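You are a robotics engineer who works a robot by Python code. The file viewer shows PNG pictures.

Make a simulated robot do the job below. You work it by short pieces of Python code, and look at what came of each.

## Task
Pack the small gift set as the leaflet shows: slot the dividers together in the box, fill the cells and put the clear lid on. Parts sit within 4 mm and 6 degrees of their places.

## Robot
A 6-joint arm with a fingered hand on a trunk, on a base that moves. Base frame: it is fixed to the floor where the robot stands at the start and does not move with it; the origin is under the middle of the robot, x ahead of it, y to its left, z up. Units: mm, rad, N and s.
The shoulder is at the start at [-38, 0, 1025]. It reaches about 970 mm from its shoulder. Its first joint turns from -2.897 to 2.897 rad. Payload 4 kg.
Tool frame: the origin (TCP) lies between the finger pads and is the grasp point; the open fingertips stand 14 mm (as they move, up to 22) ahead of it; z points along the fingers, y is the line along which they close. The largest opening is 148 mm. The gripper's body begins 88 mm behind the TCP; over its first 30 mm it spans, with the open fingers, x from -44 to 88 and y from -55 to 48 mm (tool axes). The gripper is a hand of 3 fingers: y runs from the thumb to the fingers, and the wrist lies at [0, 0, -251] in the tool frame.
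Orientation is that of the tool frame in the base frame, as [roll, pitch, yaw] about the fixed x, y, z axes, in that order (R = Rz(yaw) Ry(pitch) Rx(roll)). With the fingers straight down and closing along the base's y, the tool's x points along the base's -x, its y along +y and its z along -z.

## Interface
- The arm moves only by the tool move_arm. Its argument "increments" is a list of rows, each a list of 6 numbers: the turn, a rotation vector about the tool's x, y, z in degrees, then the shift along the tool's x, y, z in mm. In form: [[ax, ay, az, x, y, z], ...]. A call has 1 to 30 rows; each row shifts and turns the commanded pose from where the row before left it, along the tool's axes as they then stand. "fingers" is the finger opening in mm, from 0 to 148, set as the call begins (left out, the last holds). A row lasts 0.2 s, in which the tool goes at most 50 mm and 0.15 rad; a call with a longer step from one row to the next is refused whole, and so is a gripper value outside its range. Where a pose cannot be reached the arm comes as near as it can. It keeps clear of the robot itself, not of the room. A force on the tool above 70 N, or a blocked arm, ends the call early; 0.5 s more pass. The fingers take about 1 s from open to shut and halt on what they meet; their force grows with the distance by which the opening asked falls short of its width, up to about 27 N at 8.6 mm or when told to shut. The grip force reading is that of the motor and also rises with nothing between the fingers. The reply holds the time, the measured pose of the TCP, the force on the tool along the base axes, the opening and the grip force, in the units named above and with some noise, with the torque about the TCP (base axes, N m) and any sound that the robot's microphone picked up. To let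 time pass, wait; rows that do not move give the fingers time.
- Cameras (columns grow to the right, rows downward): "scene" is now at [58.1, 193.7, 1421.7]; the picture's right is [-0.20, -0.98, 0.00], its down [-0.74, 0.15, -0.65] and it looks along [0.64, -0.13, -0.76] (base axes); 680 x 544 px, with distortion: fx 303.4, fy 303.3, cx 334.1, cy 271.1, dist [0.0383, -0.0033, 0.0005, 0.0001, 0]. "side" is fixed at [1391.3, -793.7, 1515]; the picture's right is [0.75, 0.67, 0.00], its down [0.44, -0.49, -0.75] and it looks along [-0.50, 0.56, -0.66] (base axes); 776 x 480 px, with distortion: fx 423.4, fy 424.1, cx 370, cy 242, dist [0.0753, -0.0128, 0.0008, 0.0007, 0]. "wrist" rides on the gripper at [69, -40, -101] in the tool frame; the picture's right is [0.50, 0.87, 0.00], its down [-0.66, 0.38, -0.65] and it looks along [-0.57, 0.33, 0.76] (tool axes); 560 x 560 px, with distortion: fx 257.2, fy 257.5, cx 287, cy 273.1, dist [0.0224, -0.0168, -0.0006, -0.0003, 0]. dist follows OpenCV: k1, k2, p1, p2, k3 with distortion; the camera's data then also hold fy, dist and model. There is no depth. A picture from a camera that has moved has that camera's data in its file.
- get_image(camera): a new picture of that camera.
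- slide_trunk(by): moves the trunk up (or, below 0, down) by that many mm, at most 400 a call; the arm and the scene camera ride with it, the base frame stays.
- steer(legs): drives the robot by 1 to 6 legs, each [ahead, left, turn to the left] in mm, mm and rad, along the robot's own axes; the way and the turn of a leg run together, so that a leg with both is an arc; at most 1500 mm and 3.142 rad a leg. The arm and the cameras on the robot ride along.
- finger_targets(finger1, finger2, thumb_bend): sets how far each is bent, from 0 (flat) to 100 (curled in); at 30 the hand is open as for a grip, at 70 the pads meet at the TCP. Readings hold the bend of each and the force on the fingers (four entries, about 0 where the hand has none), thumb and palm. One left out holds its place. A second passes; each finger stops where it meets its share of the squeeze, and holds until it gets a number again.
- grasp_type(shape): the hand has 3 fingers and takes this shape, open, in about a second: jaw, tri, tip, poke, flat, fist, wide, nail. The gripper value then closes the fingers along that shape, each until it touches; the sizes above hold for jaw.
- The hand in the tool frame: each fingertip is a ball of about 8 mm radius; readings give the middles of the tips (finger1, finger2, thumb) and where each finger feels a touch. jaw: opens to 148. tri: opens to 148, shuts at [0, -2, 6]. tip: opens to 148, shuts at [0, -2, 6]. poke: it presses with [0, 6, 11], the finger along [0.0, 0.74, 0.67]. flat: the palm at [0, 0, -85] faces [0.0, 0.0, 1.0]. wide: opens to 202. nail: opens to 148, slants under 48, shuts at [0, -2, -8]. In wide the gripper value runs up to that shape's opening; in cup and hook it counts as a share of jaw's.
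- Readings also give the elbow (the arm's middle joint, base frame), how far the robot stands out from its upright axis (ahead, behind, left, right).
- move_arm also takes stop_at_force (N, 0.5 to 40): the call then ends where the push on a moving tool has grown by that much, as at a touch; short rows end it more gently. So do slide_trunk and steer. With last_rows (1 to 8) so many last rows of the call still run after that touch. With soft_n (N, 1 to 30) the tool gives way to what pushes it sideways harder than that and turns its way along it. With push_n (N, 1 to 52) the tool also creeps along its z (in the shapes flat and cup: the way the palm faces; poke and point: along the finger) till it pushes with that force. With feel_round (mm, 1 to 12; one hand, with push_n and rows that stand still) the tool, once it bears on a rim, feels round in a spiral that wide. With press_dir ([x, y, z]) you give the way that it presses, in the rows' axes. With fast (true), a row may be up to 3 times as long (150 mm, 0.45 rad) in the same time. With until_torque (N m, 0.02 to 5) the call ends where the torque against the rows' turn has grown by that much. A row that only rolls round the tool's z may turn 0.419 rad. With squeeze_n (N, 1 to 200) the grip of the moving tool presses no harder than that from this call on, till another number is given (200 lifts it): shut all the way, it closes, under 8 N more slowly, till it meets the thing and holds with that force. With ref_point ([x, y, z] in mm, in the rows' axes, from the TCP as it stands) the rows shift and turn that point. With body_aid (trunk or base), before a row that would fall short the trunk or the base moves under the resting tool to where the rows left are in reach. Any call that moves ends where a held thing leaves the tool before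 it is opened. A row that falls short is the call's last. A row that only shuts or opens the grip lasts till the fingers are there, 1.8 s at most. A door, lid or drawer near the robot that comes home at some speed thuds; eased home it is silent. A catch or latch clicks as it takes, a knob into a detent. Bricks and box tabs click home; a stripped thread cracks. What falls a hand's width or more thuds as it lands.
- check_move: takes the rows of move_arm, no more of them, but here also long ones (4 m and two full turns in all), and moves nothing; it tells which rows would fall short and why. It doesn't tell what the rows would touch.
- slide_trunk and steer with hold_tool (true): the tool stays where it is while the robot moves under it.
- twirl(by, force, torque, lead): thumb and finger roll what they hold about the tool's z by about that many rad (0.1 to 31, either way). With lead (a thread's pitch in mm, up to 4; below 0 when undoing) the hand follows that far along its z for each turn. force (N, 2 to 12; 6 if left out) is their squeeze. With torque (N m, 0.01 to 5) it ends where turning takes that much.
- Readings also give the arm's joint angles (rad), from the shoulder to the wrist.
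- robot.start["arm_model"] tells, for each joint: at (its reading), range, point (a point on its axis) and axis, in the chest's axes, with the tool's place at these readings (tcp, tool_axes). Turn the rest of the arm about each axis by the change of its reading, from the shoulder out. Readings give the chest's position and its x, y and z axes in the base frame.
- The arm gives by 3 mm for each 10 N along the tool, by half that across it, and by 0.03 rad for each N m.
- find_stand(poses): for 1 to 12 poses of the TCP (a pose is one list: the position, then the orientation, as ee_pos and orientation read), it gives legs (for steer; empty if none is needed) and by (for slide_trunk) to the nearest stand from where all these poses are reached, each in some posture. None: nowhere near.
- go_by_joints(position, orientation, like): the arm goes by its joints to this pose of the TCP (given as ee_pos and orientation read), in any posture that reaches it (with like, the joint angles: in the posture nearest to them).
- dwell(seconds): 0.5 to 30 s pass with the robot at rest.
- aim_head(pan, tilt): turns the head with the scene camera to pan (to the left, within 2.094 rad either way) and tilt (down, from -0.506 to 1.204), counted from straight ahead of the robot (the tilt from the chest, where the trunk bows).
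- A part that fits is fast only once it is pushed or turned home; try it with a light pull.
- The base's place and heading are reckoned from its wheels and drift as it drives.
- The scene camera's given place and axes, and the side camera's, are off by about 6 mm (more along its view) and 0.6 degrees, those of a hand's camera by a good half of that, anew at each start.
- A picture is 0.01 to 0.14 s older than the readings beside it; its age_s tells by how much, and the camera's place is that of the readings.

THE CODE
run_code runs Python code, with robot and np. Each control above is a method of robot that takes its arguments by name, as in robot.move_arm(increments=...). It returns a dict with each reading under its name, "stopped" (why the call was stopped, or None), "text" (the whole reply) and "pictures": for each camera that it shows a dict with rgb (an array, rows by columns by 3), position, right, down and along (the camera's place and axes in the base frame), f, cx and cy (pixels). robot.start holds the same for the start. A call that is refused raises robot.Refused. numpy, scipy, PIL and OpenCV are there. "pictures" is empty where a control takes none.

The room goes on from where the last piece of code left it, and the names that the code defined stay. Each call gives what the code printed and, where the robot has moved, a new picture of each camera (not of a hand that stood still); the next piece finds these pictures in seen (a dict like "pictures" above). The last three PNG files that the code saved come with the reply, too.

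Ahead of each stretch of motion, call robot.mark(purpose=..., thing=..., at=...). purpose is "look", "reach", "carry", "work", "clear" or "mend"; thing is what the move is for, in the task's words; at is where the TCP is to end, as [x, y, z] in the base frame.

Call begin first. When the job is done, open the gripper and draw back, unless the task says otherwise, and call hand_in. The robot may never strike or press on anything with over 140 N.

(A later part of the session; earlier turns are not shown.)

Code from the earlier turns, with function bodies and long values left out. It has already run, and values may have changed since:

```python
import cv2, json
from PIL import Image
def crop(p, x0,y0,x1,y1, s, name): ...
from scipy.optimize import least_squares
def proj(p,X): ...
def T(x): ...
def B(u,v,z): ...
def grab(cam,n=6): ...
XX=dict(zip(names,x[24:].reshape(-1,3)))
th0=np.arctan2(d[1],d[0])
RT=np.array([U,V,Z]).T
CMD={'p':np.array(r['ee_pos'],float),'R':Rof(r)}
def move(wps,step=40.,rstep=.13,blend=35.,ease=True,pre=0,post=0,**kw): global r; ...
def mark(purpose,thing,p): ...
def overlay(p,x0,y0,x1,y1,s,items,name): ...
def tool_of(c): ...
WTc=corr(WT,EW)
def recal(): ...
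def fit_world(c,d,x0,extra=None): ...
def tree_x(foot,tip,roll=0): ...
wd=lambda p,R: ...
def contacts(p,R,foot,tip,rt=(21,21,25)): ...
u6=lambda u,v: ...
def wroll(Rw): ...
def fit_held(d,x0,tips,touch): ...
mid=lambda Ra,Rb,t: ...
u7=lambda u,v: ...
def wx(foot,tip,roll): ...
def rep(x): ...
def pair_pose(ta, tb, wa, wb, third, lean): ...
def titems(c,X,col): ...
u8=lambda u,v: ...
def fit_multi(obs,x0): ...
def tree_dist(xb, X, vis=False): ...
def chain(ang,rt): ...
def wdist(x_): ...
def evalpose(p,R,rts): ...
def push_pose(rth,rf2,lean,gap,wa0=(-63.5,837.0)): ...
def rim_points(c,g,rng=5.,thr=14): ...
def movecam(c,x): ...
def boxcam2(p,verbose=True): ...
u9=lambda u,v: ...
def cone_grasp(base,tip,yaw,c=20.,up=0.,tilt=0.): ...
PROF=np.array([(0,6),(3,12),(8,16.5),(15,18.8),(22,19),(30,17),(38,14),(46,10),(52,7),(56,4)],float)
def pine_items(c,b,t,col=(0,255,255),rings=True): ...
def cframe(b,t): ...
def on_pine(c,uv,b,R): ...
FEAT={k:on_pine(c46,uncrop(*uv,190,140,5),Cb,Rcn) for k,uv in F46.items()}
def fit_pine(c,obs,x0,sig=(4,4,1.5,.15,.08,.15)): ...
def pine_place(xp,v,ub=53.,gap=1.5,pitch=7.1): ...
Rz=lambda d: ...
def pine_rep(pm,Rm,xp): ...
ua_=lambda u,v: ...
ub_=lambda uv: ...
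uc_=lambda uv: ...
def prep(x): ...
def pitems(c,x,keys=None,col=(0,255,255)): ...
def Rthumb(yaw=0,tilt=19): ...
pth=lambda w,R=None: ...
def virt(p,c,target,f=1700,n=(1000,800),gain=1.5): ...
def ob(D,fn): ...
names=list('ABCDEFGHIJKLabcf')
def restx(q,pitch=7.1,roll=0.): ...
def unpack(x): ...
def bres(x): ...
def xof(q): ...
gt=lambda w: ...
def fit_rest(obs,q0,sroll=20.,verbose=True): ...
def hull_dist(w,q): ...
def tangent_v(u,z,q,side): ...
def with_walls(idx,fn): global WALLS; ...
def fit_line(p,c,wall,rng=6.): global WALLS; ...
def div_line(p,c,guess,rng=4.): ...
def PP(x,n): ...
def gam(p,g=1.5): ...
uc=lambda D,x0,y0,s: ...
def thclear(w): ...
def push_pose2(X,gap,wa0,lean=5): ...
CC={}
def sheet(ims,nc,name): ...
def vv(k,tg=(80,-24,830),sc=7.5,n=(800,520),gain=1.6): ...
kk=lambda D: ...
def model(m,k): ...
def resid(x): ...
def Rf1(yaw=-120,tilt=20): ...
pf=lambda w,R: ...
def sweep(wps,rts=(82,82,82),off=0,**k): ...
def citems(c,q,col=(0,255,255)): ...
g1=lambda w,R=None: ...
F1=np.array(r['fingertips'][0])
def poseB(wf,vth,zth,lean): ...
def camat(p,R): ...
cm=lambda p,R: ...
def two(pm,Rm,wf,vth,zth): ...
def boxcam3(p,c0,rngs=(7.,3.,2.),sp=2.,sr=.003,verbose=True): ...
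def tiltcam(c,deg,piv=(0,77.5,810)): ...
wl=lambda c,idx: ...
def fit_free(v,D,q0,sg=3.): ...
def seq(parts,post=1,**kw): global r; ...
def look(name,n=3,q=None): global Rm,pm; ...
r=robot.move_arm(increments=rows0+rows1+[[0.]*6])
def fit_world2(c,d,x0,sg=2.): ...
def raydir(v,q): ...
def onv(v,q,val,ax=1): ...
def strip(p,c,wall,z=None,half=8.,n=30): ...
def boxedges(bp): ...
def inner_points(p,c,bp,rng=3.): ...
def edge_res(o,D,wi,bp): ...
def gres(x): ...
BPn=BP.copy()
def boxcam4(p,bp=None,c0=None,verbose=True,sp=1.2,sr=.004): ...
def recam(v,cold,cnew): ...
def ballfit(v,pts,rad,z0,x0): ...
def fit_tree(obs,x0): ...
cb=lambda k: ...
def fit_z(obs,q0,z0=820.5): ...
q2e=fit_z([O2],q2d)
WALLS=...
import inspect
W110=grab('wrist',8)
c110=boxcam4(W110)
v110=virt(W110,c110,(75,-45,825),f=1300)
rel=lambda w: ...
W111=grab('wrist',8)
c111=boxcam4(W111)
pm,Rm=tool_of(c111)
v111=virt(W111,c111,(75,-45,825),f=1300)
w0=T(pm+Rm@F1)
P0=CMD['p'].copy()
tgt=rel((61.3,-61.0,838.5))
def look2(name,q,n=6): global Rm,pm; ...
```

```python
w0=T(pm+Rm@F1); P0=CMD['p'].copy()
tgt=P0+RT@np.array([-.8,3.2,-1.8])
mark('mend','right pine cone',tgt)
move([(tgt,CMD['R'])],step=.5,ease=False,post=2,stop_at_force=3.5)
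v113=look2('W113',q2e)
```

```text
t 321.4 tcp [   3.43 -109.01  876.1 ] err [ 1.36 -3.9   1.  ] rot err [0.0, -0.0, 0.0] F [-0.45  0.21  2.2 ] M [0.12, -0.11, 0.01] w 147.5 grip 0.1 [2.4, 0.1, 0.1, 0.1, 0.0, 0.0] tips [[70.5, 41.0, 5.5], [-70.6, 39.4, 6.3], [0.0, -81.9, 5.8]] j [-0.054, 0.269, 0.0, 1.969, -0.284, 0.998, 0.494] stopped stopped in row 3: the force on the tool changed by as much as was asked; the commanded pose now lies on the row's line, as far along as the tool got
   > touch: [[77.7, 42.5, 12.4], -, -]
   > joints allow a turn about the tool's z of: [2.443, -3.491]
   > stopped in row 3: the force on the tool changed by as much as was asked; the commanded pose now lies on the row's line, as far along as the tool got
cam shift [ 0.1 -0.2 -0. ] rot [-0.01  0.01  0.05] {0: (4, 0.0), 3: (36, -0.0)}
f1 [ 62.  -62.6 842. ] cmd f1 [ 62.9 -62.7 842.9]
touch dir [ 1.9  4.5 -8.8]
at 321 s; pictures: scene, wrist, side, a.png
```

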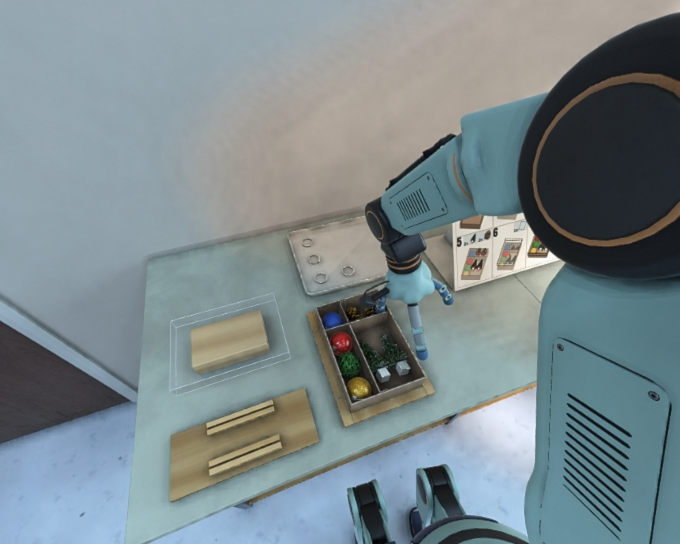

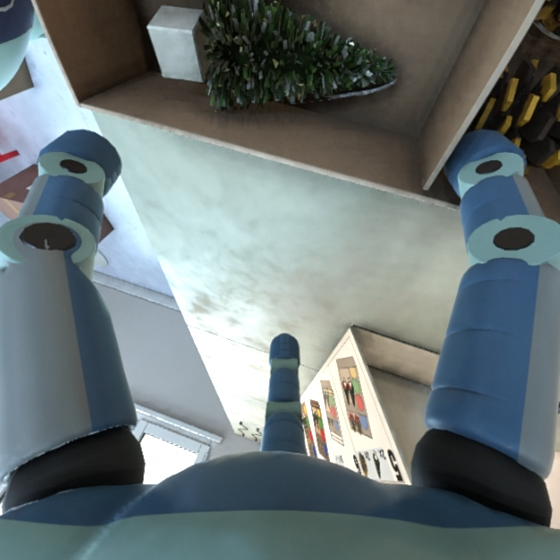

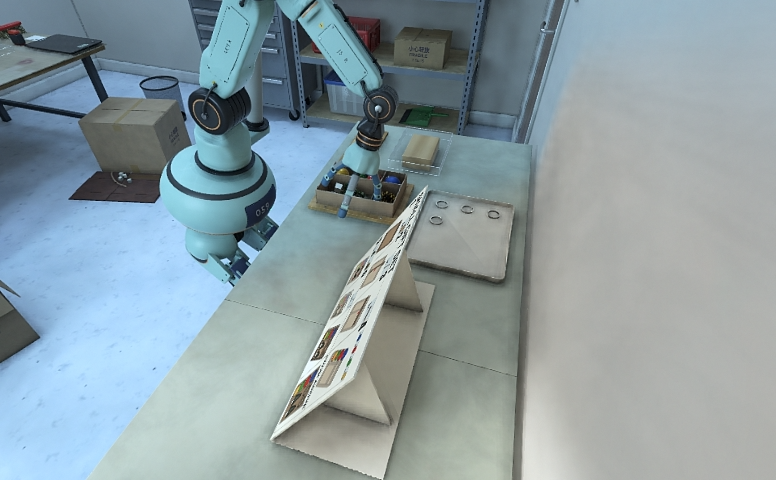

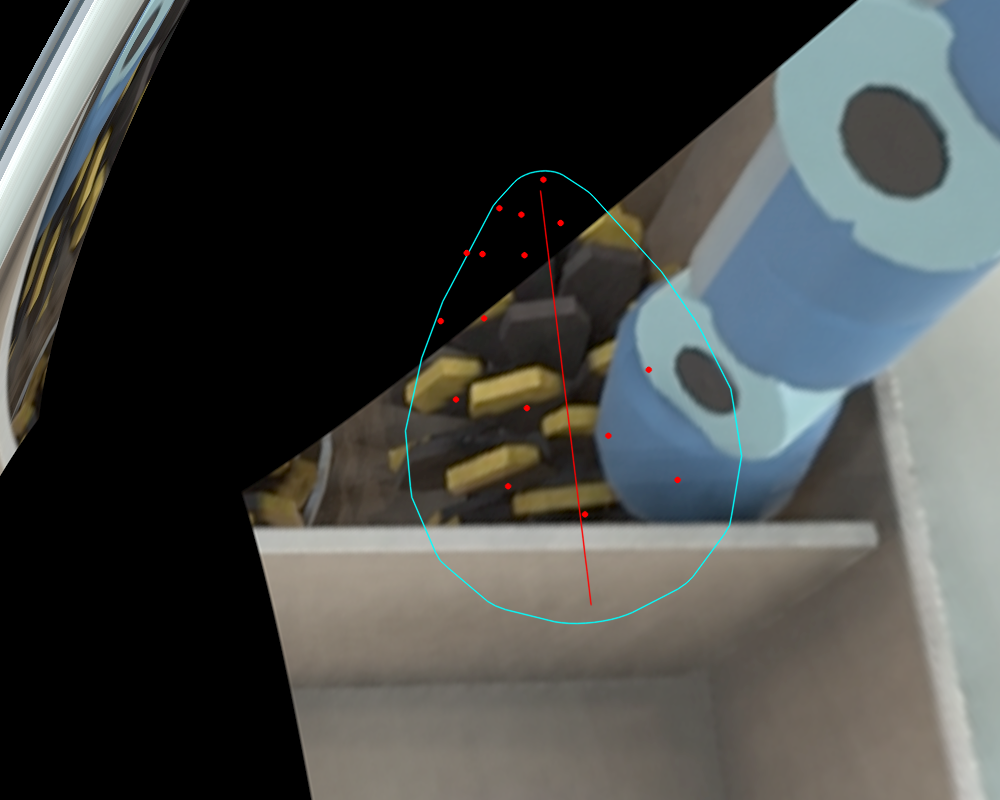

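```python
P0=CMD['p'].copy()
tgt=P0+RT@np.array([-.8,3.6,0.])
mark('mend','right pine cone',tgt)
move([(tgt,CMD['R'])],step=.6,ease=False,post=2,stop_at_force=5)
v114=look2('W114',q2e)
```

```text
t 323.6 tcp [   3.02 -106.3   876.4 ] err [ 0.4  -0.88  0.3 ] rot err [-0.21, 0.08, -0.06] F [-0.29 -0.64  1.5 ] M [0.0, -0.04, 0.01] w 147.4 grip 0.1 [1.1, 0.0, 0.1, 0.1, 0.1, 0.1] tips [[70.5, 41.0, 5.5], [-70.6, 39.4, 6.3], [0.0, -81.9, 5.8]] j [-0.063, 0.269, 0.0, 1.969, -0.284, 1.002, 0.503] stopped None
   > mean force: [-0.02, -0.58, 0.76]
   > touch: [[76.6, 44.5, 11.9], -, -]
   > joints allow a turn about the tool's z of: [2.443, -3.491]
cam shift [ 0.2 -0.8  0.1] rot [-0.04 -0.04 -0.02] {0: (4, 0.07), 3: (37, -0.01)}
f1 [ 61.7 -59.6 842.7] cmd f1 [ 62.1 -59.1 842.9]
touch dir [ 3.5  2.8 -8.4]
at 324 s; pictures: scene, wrist, side, a.png
```

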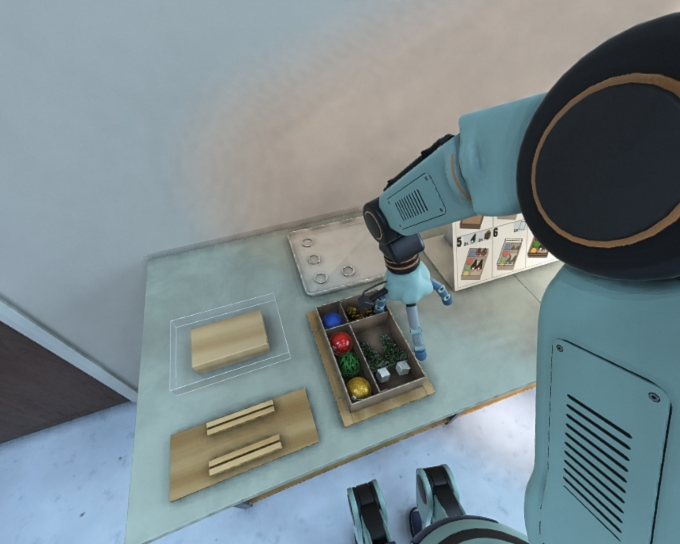

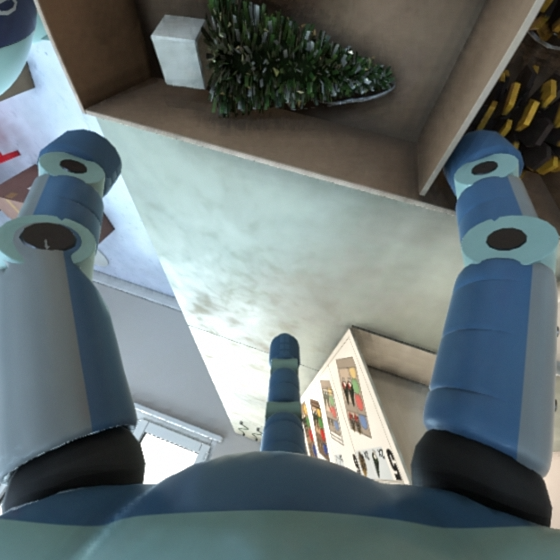

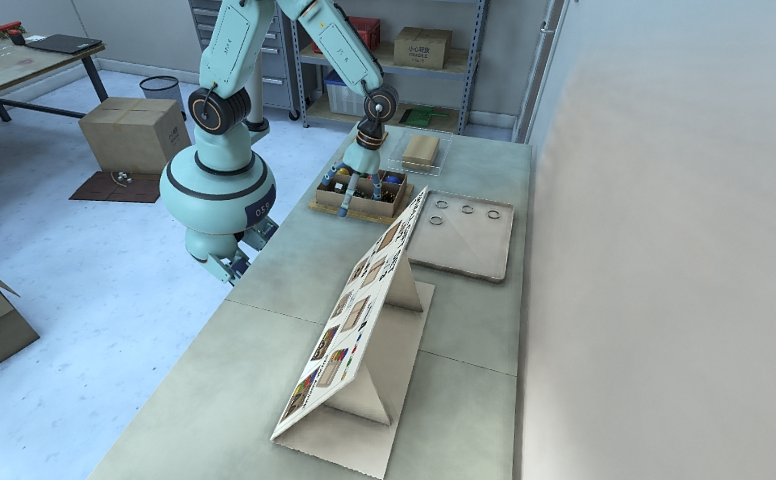

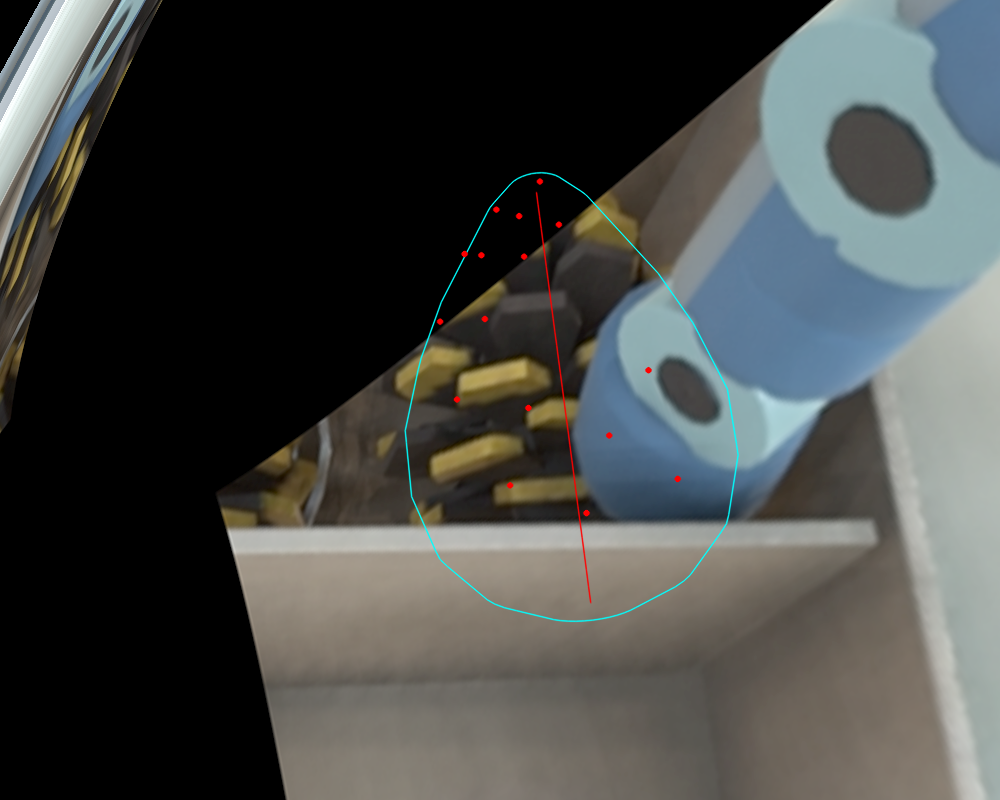

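```python
def featpx(v,q):
    b,R=restx(q[:4],7.1+q[4],q[5]); return {k:proj(v,[b+R@FEAT[k]])[0] for k in names}
print({k:np.round(p).tolist() for k,p in featpx(v111,q2e).items()})
# surface points on the hull at q2e, tracked from v111 to v114
b0,R0=restx(q2e[:4],7.1+q2e[4],q2e[5])
def surf(v,px,b,R,shr=1.0):
    d=raydir(v,px); ts=np.arange(40,200,.1); P=v['position']+ts[:,None]*d; L=(P-b)@R
    ins=(L[:,0]>0)&(L[:,0]<56)&(np.hypot(L[:,1],L[:,2])<np.interp(L[:,0],PROF[:,0],PROF[:,1])-shr)
    return L[np.argmax(ins)] if ins.any() else None
g=lambda v:cv2.GaussianBlur(v['rgb'].astype(np.float32),(0,0),1.2)
A_,B_=g(v111),g(v114); pairs=[]
for px,h in [((456,398),30),((526,403),32),((506,481),32),((556,345),35),((620,245),22),((575,432),18),((545,508),14),((418,468),16)]:
    x,y=px; t=A_[y-h*2//3:y+h*2//3,x-h:x+h]; S=B_[y-h*2//3-50:y+h*2//3+10,x-h-55:x+h+10]
    m=cv2.matchTemplate(S,t,cv2.TM_CCOEFF_NORMED); _,mx,_,l=cv2.minMaxLoc(m); q=(x+l[0]-55,y+l[1]-50)
    L=surf(v111,px,b0,R0); print(px,q,round(mx,2),None if L is None else L.round(1))
    if L is not None and mx>.6: pairs.append((L,q))
def fitp(pairs,v,q0,zs=.5,ps=3.):
    def f(q):
        b,R=restx(q[:4],7.1+q[4],q[5]); zc=T(b+R[:,0]*18)[2]
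        return np.r_[((proj(v,[b+R@L for L,_ in pairs])-np.array([p for _,p in pairs]))/2).ravel(),(zc-T(b0+R0[:,0]*18)[2])/zs,(q[4]-q0[4])/ps]
    s=least_squares(f,q0,loss='soft_l1'); q=s.x; b,R=restx(q[:4],7.1+q[4],q[5]); print(q.round(1),'mid',T(b+R[:,0]*28).round(1),'sd',np.sqrt(np.diag(np.linalg.inv(s.jac.T@s.jac))).round(1),np.round(s.fun,1)); return q
q2g=fitp(pairs,v114,q2e.copy(),1.,10.)
```

```text
{'A': [544.0, 178.0], 'B': [500.0, 207.0], 'C': [522.0, 213.0], 'D': [467.0, 252.0], 'E': [561.0, 222.0], 'F': [483.0, 253.0], 'G': [524.0, 255.0], 'H': [441.0, 320.0], 'I': [484.0, 318.0], 'J': [455.0, 399.0], 'K': [526.0, 408.0], 'L': [507.0, 486.0], 'a': [584.0, 515.0], 'b': [607.0, 436.0], 'c': [676.0, 480.0], 'f': [648.0, 370.0]}
(456, 398) (431, 377) 0.98 [19.8  3.8 17.5]
(526, 403) (500, 381) 0.99 [16.3 -4.6 17.2]
(506, 481) (478, 456) 0.97 [ 9.3 -0.5 15.9]
(556, 345) (534, 326) 0.99 [22.4 -8.1 15.9]
(620, 245) (604, 234) 0.97 [ 40.3 -11.3   3.4]
(575, 432) (546, 412) 0.97 [12.6 -8.5 14.6]
(545, 508) (513, 485) 0.99 [ 6.2 -3.4 13.4]
(418, 468) (392, 445) 0.96 [16.7 13.4 11.8]
[ 54.6 -50.3 820.8  -4.   -2.  -44.5] mid [ 82.5 -52.2 818.3] sd [0.4 0.3 0.9 0.5 0.7 0.8] [ 0.5 -1.1 -0.   0.1 -0.7  0.7 -0.7 -0.  -0.3  0.3  0.4 -0.2  0.4  0.3  0.3 -0.2  0.2  0. ]
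at 324 s; pictures: none, as the robot has not moved
```

```python
w0=T(pm+Rm@F1); P0=CMD['p'].copy(); Rq=CMD['R'].copy()
wps=[(rel((61.8,-60.3,849)),Rq),(rel((92,-62.5,848)),Rq),(rel((97.5,-63.6,839.5)),Rq)]
off2=CMD['p']-pm
sweep(wps+[(rel((98,-63.6,828)),Rq)],off=off2,step=8,blend=4,ease=False)
# height of first contact of a ball with the cone hull
def zcontact(q,u,v,rb=9.5):
    b,R=restx(q[:4],7.1+q[4],q[5]); s=np.linspace(0,56,57); rr=np.interp(s,PROF[:,0],PROF[:,1])
    for z in np.arange(860,810,-.2):
        L=(B(u,v,z)-b)@R
        if np.min(np.hypot(L[0]-s,np.hypot(L[1],L[2])-rr))<rb: return round(z,1)
print(zcontact(q2e,61.8,-63.8),zcontact(q2g,61.7,-59.6),[zcontact(q2g,u,-63.6) for u in (94,96,98,100)])
```

```text
[   4. -106.  882.] {'f1': (3.0, 839.8), 'f2': (107.5, 881.1), 'th': (26.6, 881.6)}
[  11. -107.  882.] {'f1': (3.5, 840.1), 'f2': (108.1, 881.4), 'th': (26.9, 881.9)}
[  18. -107.  882.] {'f1': (3.0, 839.9), 'f2': (108.4, 881.2), 'th': (26.7, 881.7)}
[  25. -108.  882.] {'f1': (2.5, 839.6), 'f2': (108.7, 880.9), 'th': (26.5, 881.4)}
[  32. -108.  881.] {'f1': (2.0, 838.7), 'f2': (108.4, 880.0), 'th': (25.6, 880.5)}
[  37. -109.  876.] {'f1': (1.2, 833.5), 'f2': (104.8, 874.8), 'th': (20.5, 875.2)}
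[  39. -109.  869.] {'f1': (0.9, 826.7), 'f2': (99.8, 868.0), 'th': (13.9, 868.5)}
[  39. -109.  861.] {'f1': (0.8, 819.4), 'f2': (94.0, 860.7), 'th': (6.8, 861.2)}
844.0 844.2 [np.float64(838.8), np.float64(837.8), np.float64(836.6), np.float64(835.4)]
at 324 s; pictures: none, as the robot has not moved
```

```python
wps=[(rel((61.8,-60.3,848.5)),Rq),(rel((90,-62.3,847.5)),Rq),(rel((97.5,-63.0,840.5)),Rq)]
mark('mend','right pine cone',rel((98,-63.2,834.5)))
move(wps,step=9,blend=4,ease=False,post=1)
def look3(name,q,n=6,tg=(85,-45,825)):
    global pm,Rm
    W=grab('wrist',n); globals()[name]=W; c=boxcam4(W); CC[name]=c; pm,Rm=tool_of(c)
    print('f1',T(pm+Rm@F1).round(1),'cmd f1',T(CMD['p']+CMD['R']@F1).round(1))
    tc=r.get('touch')
    if tc and tc[0] is not None and not isinstance(tc[0],str): print('touch dir',(RT.T@Rm@(np.array(tc[0])-np.array(r['fingertips'][0]))).round(1))
    v=virt(W,c,tg,f=1100); overlay(v,0,0,1000,800,1,citems(v,q),'a.png'); return v
v115=look3('W115',q2g)
```

```text
t 325.2 tcp [  39.17 -110.03  872.8 ] err [ 0.79 -1.2  -1.14] rot err [-0.05, 0.37, -0.16] F [-0.13 -0.05  0.3 ] M [0.02, -0.01, -0.01] w 147.5 grip 0.0 [0.1, 0.0, 0.1, 0.0, 0.0, 0.0] tips [[71.7, 40.5, 6.3], [-70.6, 39.4, 6.3], [0.0, -81.9, 5.8]] j [-0.061, 0.349, 0.0, 1.834, -0.276, 1.056, 0.483] stopped None
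   > joints allow a turn about the tool's z of: [2.443, -3.491]
cam shift [-1.  -0.9 -0.2] rot [-0.01  0.03 -0.02] {1: (1, 1.65), 3: (44, -0.02)}
f1 [ 97.7 -63.  839.1] cmd f1 [ 97.9 -62.5 840.7]
at 325 s; pictures: scene, wrist, side, a.png
```

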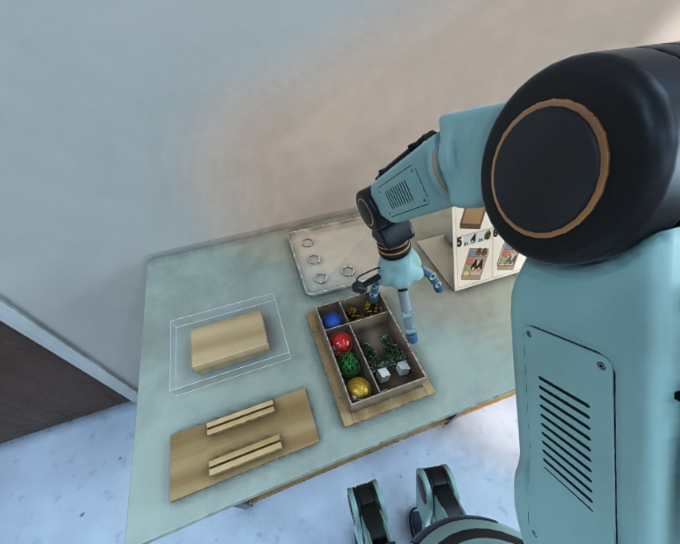

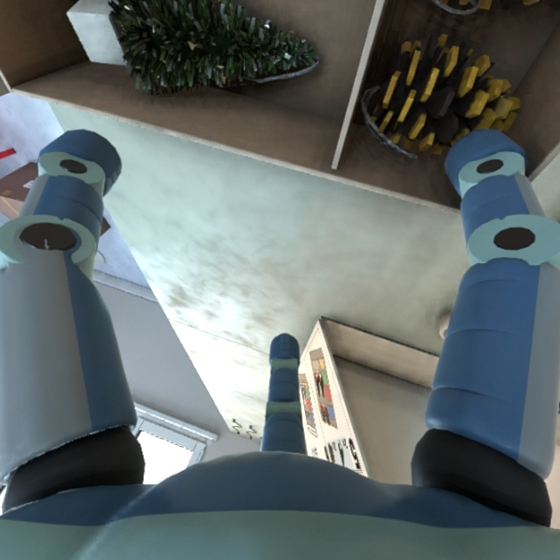

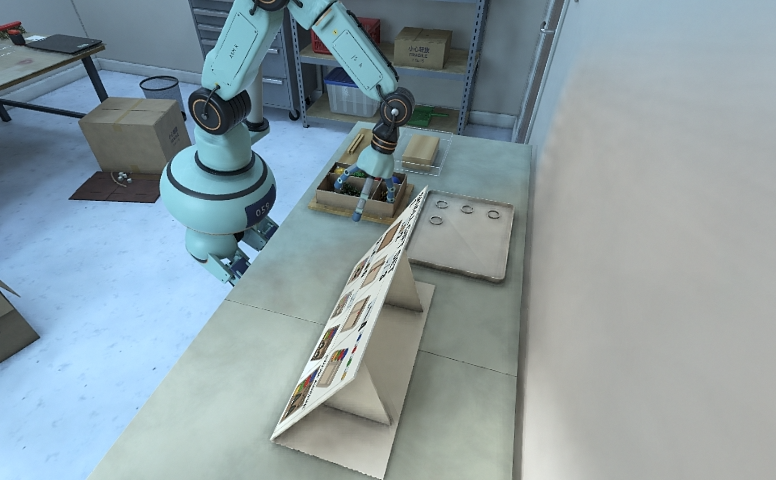

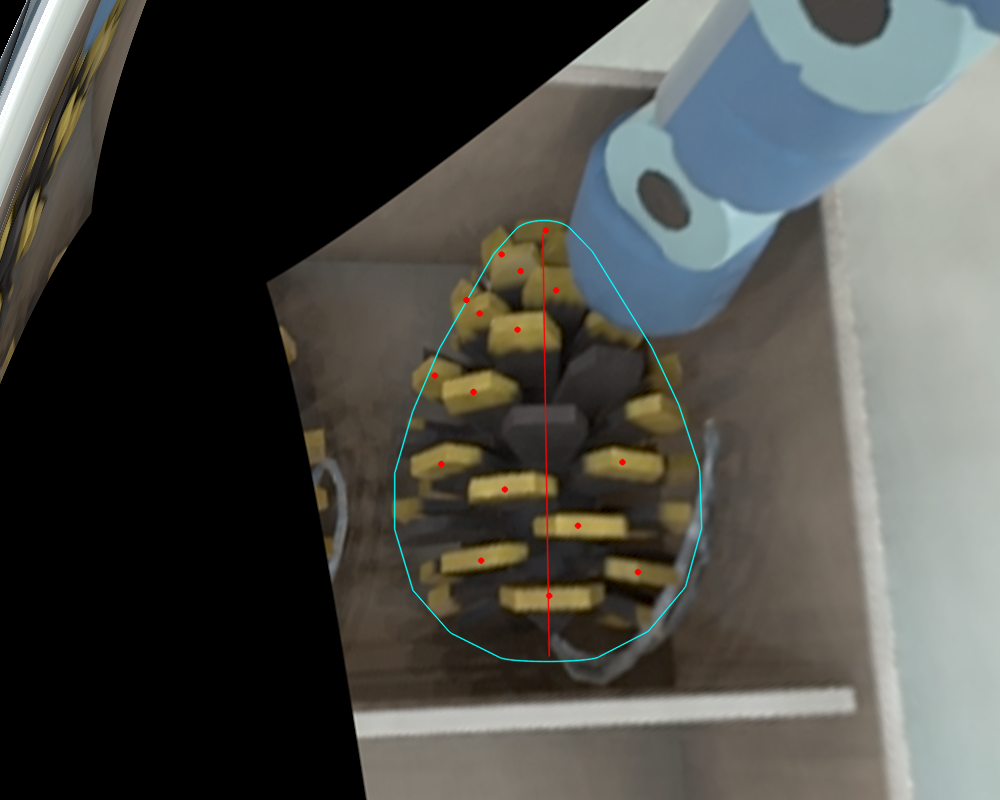

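```python
w0=T(pm+Rm@F1); P0=CMD['p'].copy()
tgt=rel((97.8,-63.0,834.2))
mark('mend','right pine cone',tgt)
move([(tgt,CMD['R'])],step=.7,ease=False,post=1,stop_at_force=2.0)
v116=look3('W116',q2g)
```

```text
t 327.3 tcp [  39.51 -109.75  870.3 ] err [ 1.07 -0.94  1.25] rot err [0.12, -0.16, -0.2] F [0.84 0.16 1.9 ] M [0.03, -0.09, 0.0] w 147.4 grip 0.0 [1.1, 0.0, 0.1, 0.1, 0.1, 0.0] tips [[71.0, 41.4, 6.1], [-70.6, 39.4, 6.3], [0.0, -81.9, 5.8]] j [-0.058, 0.349, 0.0, 1.845, -0.274, 1.035, 0.483] stopped stopped in row 8: the force on the tool changed by as much as was asked; the commanded pose now lies on the row's line, as far along as the tool got
   > touch: [[78.3, 40.0, 11.4], -, -]
   > joints allow a turn about the tool's z of: [2.443, -3.491]
   > stopped in row 8: the force on the tool changed by as much as was asked; the commanded pose now lies on the row's line, as far along as the tool got
cam shift [-2.2 -0.3 -0.3] rot [0.   0.08 0.02] {1: (2, 0.24), 3: (42, 0.02)}
f1 [ 96.3 -63.5 836.1] cmd f1 [ 99.3 -63.6 837.4]
touch dir [-0.2  6.  -6.8]
at 327 s; pictures: scene, wrist, side, a.png
```

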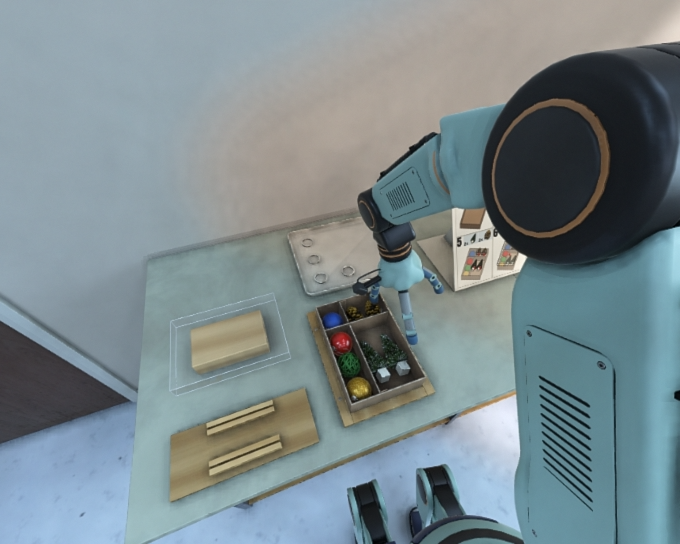

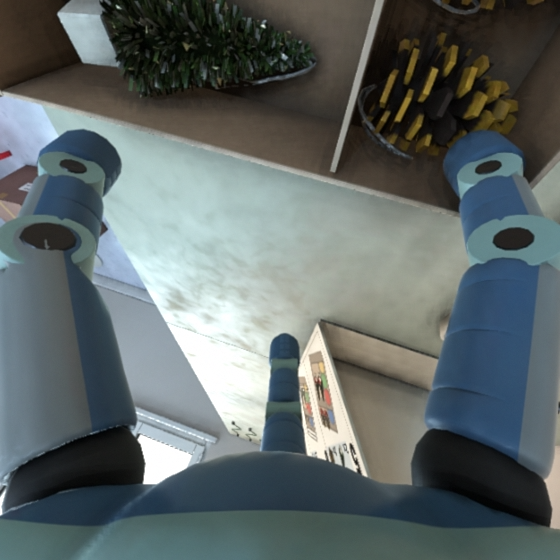

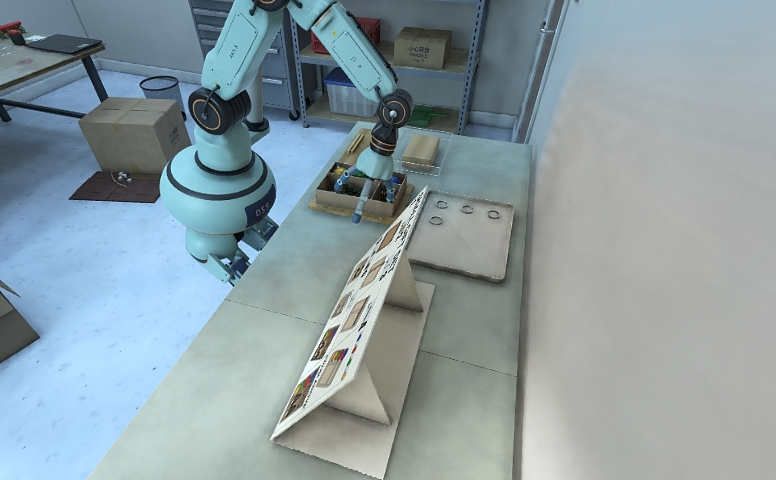

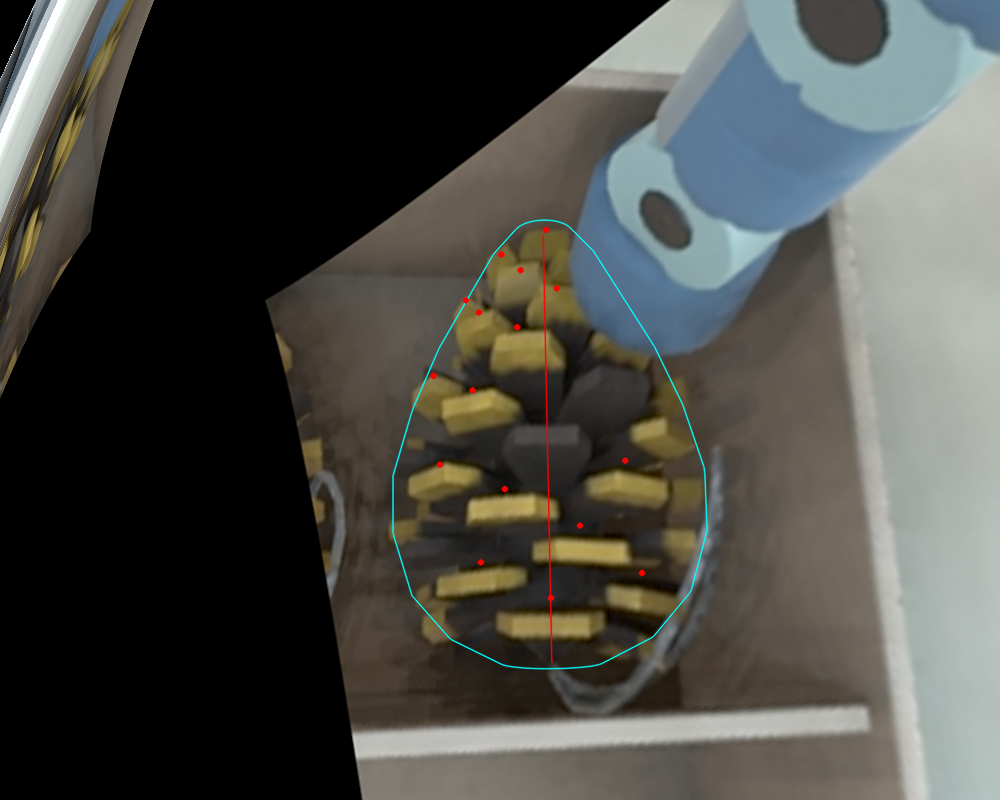

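```python
P0=CMD['p'].copy()
tgt=P0+RT@np.array([-.5,2.8,-.3])
mark('mend','right pine cone',tgt)
move([(tgt,CMD['R'])],step=.6,ease=False,post=2)
v117=look3('W117',q2g)
```

```text
t 328.7 tcp [  36.46 -106.81  868.5 ] err [-2.55  0.14 -1.5 ] rot err [-0.22, -0.09, 0.16] F [-0.38 -0.59  0.5 ] M [0.03, -0.03, 0.03] w 147.4 grip 0.1 [0.7, 0.1, 0.0, 0.0, 0.0, 0.0] tips [[71.0, 41.4, 6.1], [-70.6, 39.4, 6.3], [0.0, -81.9, 5.8]] j [-0.065, 0.349, 0.0, 1.848, -0.276, 1.035, 0.49] stopped None
   > mean force: [0.18, 0.01, 0.61]
   > touch: [[78.4, 39.4, 12.2], -, -]
   > joints allow a turn about the tool's z of: [2.443, -3.491]
cam shift [-0.9 -0.6 -0.2] rot [-0.01  0.03 -0.03] {1: (1, 2.22), 3: (43, -0.01)}
f1 [ 97.3 -60.4 835.4] cmd f1 [ 98.8 -60.8 837.1]
touch dir [-0.9  6.2 -7.5]
at 329 s; pictures: scene, wrist, side, a.png
```

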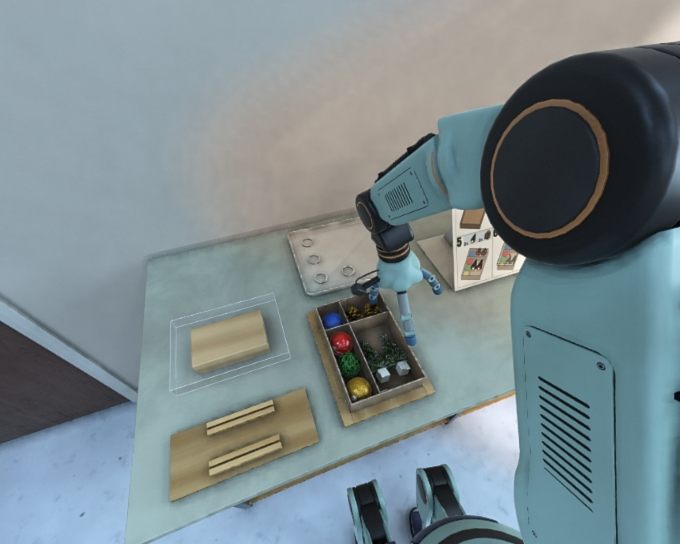

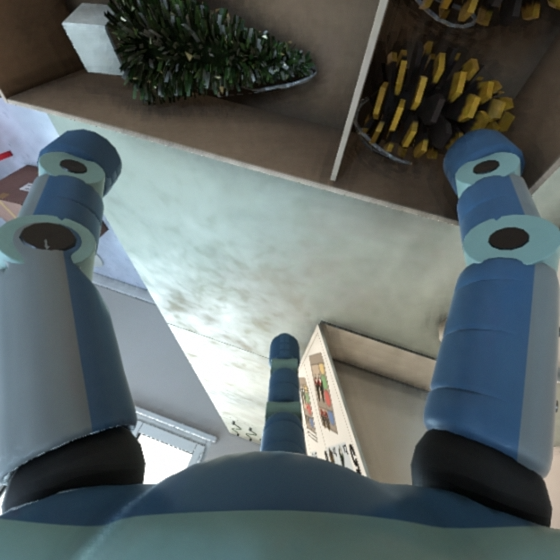

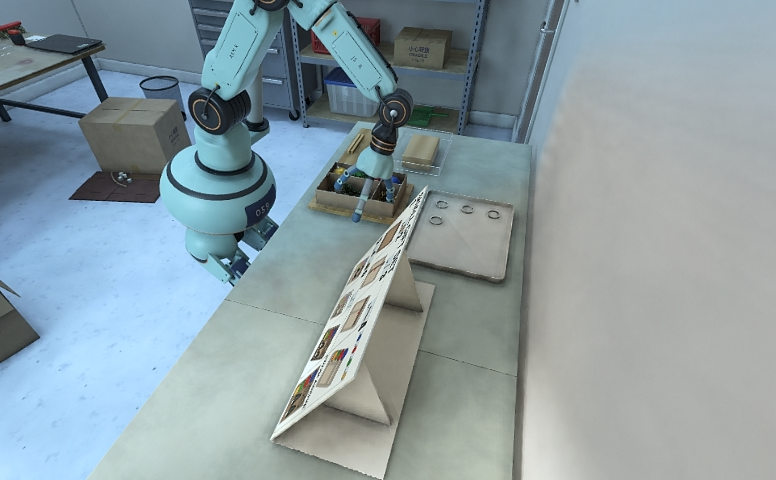

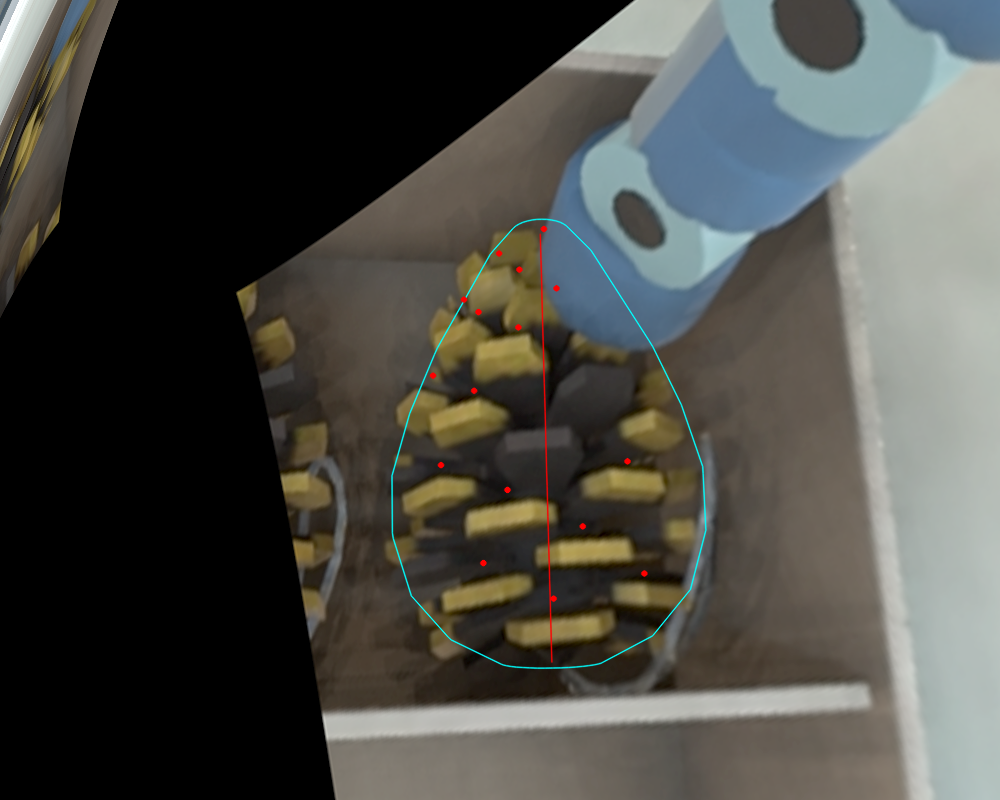

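```python
obs117={'A':(516,245),'B':(472,272),'C':(492,287),'F':(461,338),'G':(510,355),'H':(420,410),'I':(469,418),'J':(439,492),'K':(511,517),'L':(487,593),'a':(560,628),'b':(585,550),'c':(652,594),'f':(623,483)}
q2h=fit_z([(v117,obs117,3.)],q2g)
print(q2h)
obs115={'B':(500,245),'C':(518,263),'E':(555,285),'F':(481,312),'G':(524,328),'H':(437,374),'I':(480,389),'J':(446,459),'K':(512,486),'L':(485,556),'a':(552,597),'b':(581,525),'c':(643,570),'f':(624,462)}
q2g2=fit_z([(v115,obs115,3.)],q2g)
overlay(v117,0,0,1000,800,1,citems(v117,q2h),'a.png')
# cell walls in the same picture
for k in (5,1,3):
    try:
        Q=fit_line(W117,CC['W117'],WALLS[k],4.); print(k,np.round(Q[::max(1,len(Q)//6),:3],1).tolist())
    except Exception as e: print(k,e)
```

```text
base [ 52.  -50.5 820.4] mid [ 79.9 -50.2 818. ] yaw 0.5 roll -39.5
[ 52.02 -50.48 820.42   0.54  -2.09 -39.53]
base [ 55.1 -50.3 820.3] mid [ 83.  -52.  818.4] yaw -3.4 roll -41.5
5 [[50.2, -24.8, 853.0], [50.2, -31.5, 853.0], [50.1, -38.3, 853.0], [50.0, -45.0, 853.0], [49.9, -51.8, 853.0], [49.8, -58.5, 853.0], [49.7, -65.3, 853.0]]
1 too many indices for array: array is 1-dimensional, but 2 were indexed
3 [[-95.4, -73.9, 854.7], [-75.1, -74.2, 854.7], [-49.8, -74.3, 854.7], [-14.4, -74.3, 854.7], [5.9, -74.2, 854.7], [26.1, -74.3, 854.7], [46.4, -74.5, 854.7], [66.6, -74.5, 854.7]]
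at 329 s; pictures: a.png
```

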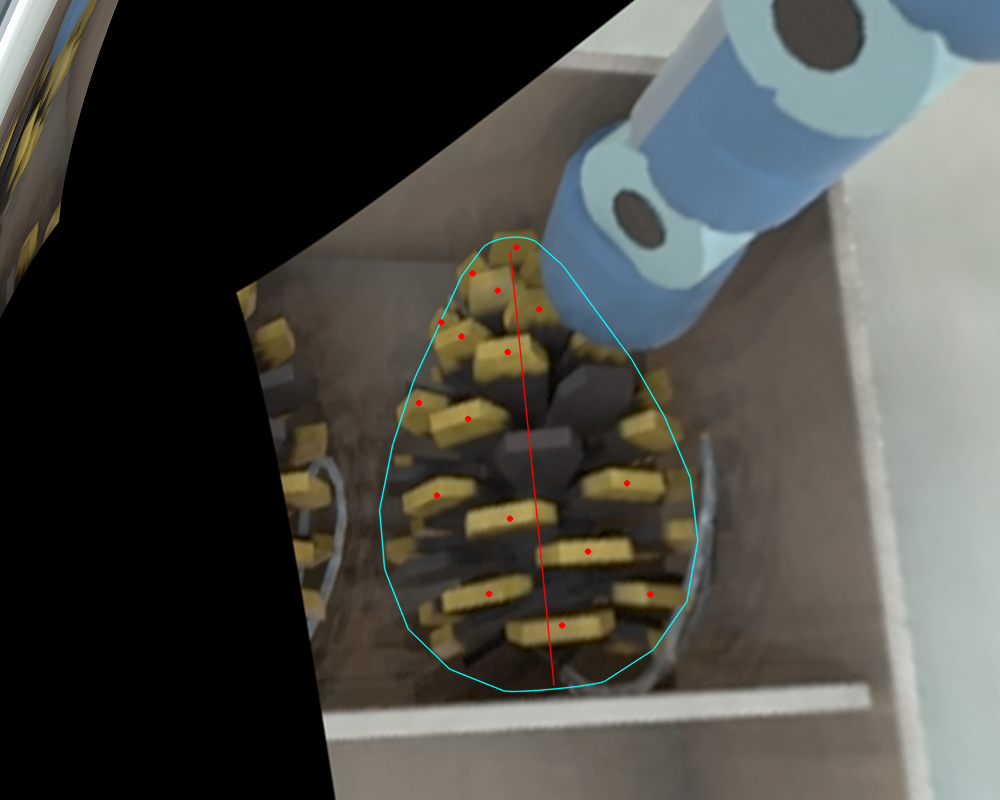

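```python
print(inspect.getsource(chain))
for rt in (82,92,100,109):
    S=chain(0,rt); print(rt,[(np.round(q[[0,2]],1).tolist(),rad) for q,rad in S[::max(1,len(S)//10)]])
print(XX if len(str(XX))<1500 else list(XX))
print(BPn)
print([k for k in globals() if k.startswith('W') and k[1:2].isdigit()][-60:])
print(WTc['position'],th0)
```

```text
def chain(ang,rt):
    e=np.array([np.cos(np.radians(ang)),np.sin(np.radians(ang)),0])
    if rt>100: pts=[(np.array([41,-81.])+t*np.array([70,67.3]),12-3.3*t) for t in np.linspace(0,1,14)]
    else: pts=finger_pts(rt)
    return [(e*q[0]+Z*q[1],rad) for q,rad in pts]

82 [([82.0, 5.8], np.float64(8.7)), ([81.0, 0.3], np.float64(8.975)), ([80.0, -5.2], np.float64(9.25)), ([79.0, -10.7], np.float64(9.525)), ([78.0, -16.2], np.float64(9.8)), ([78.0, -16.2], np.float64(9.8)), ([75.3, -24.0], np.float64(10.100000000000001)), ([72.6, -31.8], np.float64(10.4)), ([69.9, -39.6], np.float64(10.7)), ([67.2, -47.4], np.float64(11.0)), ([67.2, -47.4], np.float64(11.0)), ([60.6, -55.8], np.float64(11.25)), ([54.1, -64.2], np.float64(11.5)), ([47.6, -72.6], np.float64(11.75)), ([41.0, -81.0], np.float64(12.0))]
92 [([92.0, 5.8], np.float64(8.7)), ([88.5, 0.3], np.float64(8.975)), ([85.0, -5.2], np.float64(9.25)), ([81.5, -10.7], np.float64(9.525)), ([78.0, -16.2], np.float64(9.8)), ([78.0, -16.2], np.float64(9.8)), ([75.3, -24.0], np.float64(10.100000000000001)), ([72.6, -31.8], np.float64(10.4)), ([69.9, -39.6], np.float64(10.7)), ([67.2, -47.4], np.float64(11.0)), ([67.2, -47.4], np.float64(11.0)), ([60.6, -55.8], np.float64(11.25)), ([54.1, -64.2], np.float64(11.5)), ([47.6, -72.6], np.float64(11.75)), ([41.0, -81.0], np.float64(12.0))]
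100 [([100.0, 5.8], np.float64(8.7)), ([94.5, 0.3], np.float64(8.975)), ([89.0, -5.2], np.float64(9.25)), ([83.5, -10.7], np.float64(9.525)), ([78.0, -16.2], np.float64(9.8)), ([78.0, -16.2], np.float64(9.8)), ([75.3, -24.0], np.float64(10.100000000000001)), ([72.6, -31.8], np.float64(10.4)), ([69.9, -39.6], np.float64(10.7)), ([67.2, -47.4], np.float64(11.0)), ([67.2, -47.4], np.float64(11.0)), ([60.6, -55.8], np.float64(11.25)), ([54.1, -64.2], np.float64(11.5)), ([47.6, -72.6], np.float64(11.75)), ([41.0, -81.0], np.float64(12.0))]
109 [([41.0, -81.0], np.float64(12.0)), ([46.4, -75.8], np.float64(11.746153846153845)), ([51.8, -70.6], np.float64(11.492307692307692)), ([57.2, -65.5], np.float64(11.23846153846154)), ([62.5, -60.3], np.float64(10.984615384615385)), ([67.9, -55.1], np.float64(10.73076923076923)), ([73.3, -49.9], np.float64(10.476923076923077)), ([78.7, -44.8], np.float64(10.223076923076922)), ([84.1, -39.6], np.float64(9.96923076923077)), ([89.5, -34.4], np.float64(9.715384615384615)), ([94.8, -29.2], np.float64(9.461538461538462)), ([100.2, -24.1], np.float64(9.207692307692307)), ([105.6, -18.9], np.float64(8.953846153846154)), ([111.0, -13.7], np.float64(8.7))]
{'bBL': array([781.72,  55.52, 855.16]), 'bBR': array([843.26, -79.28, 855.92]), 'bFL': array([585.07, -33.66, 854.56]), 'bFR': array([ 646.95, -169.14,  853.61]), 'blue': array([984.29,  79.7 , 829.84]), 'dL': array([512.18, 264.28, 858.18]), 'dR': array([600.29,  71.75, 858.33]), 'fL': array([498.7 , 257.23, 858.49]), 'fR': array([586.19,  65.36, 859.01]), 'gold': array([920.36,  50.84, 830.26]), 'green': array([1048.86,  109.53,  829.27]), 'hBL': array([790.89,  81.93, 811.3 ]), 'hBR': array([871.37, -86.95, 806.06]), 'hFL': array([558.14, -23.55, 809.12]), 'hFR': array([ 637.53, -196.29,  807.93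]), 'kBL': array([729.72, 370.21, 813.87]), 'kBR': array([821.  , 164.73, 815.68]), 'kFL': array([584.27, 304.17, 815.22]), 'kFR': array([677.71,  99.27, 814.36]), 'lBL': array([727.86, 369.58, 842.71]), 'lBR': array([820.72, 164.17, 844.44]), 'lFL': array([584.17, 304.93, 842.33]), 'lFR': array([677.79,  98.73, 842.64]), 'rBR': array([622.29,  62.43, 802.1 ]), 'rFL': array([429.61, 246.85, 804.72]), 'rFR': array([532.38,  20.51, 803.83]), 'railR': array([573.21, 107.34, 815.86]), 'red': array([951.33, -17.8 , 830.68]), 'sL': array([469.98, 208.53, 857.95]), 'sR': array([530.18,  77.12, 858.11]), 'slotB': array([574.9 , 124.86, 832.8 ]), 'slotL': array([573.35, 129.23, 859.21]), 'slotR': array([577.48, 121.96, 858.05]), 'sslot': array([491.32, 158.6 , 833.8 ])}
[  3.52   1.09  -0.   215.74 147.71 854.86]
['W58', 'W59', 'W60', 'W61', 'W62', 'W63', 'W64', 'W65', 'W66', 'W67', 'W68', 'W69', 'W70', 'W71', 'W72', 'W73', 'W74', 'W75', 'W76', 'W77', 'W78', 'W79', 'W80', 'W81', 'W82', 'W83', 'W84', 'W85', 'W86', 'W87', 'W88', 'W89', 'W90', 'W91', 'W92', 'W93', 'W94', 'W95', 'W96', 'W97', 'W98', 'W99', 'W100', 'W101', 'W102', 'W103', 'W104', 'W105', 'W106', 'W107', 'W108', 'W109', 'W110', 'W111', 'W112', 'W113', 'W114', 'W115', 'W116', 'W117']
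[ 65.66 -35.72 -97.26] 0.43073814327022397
at 329 s; pictures: none, as the robot has not moved
```

```python
S5=grab('scene',10); D5=grab('side',10)
crop(S5,150,270,310,410,6,'a.png'); crop(D5,370,115,470,190,10,'b.png'); crop(D5,265,180,440,460,4,'c.png')
```

```text
at 329 s; pictures: a.png, b.png, c.png
```

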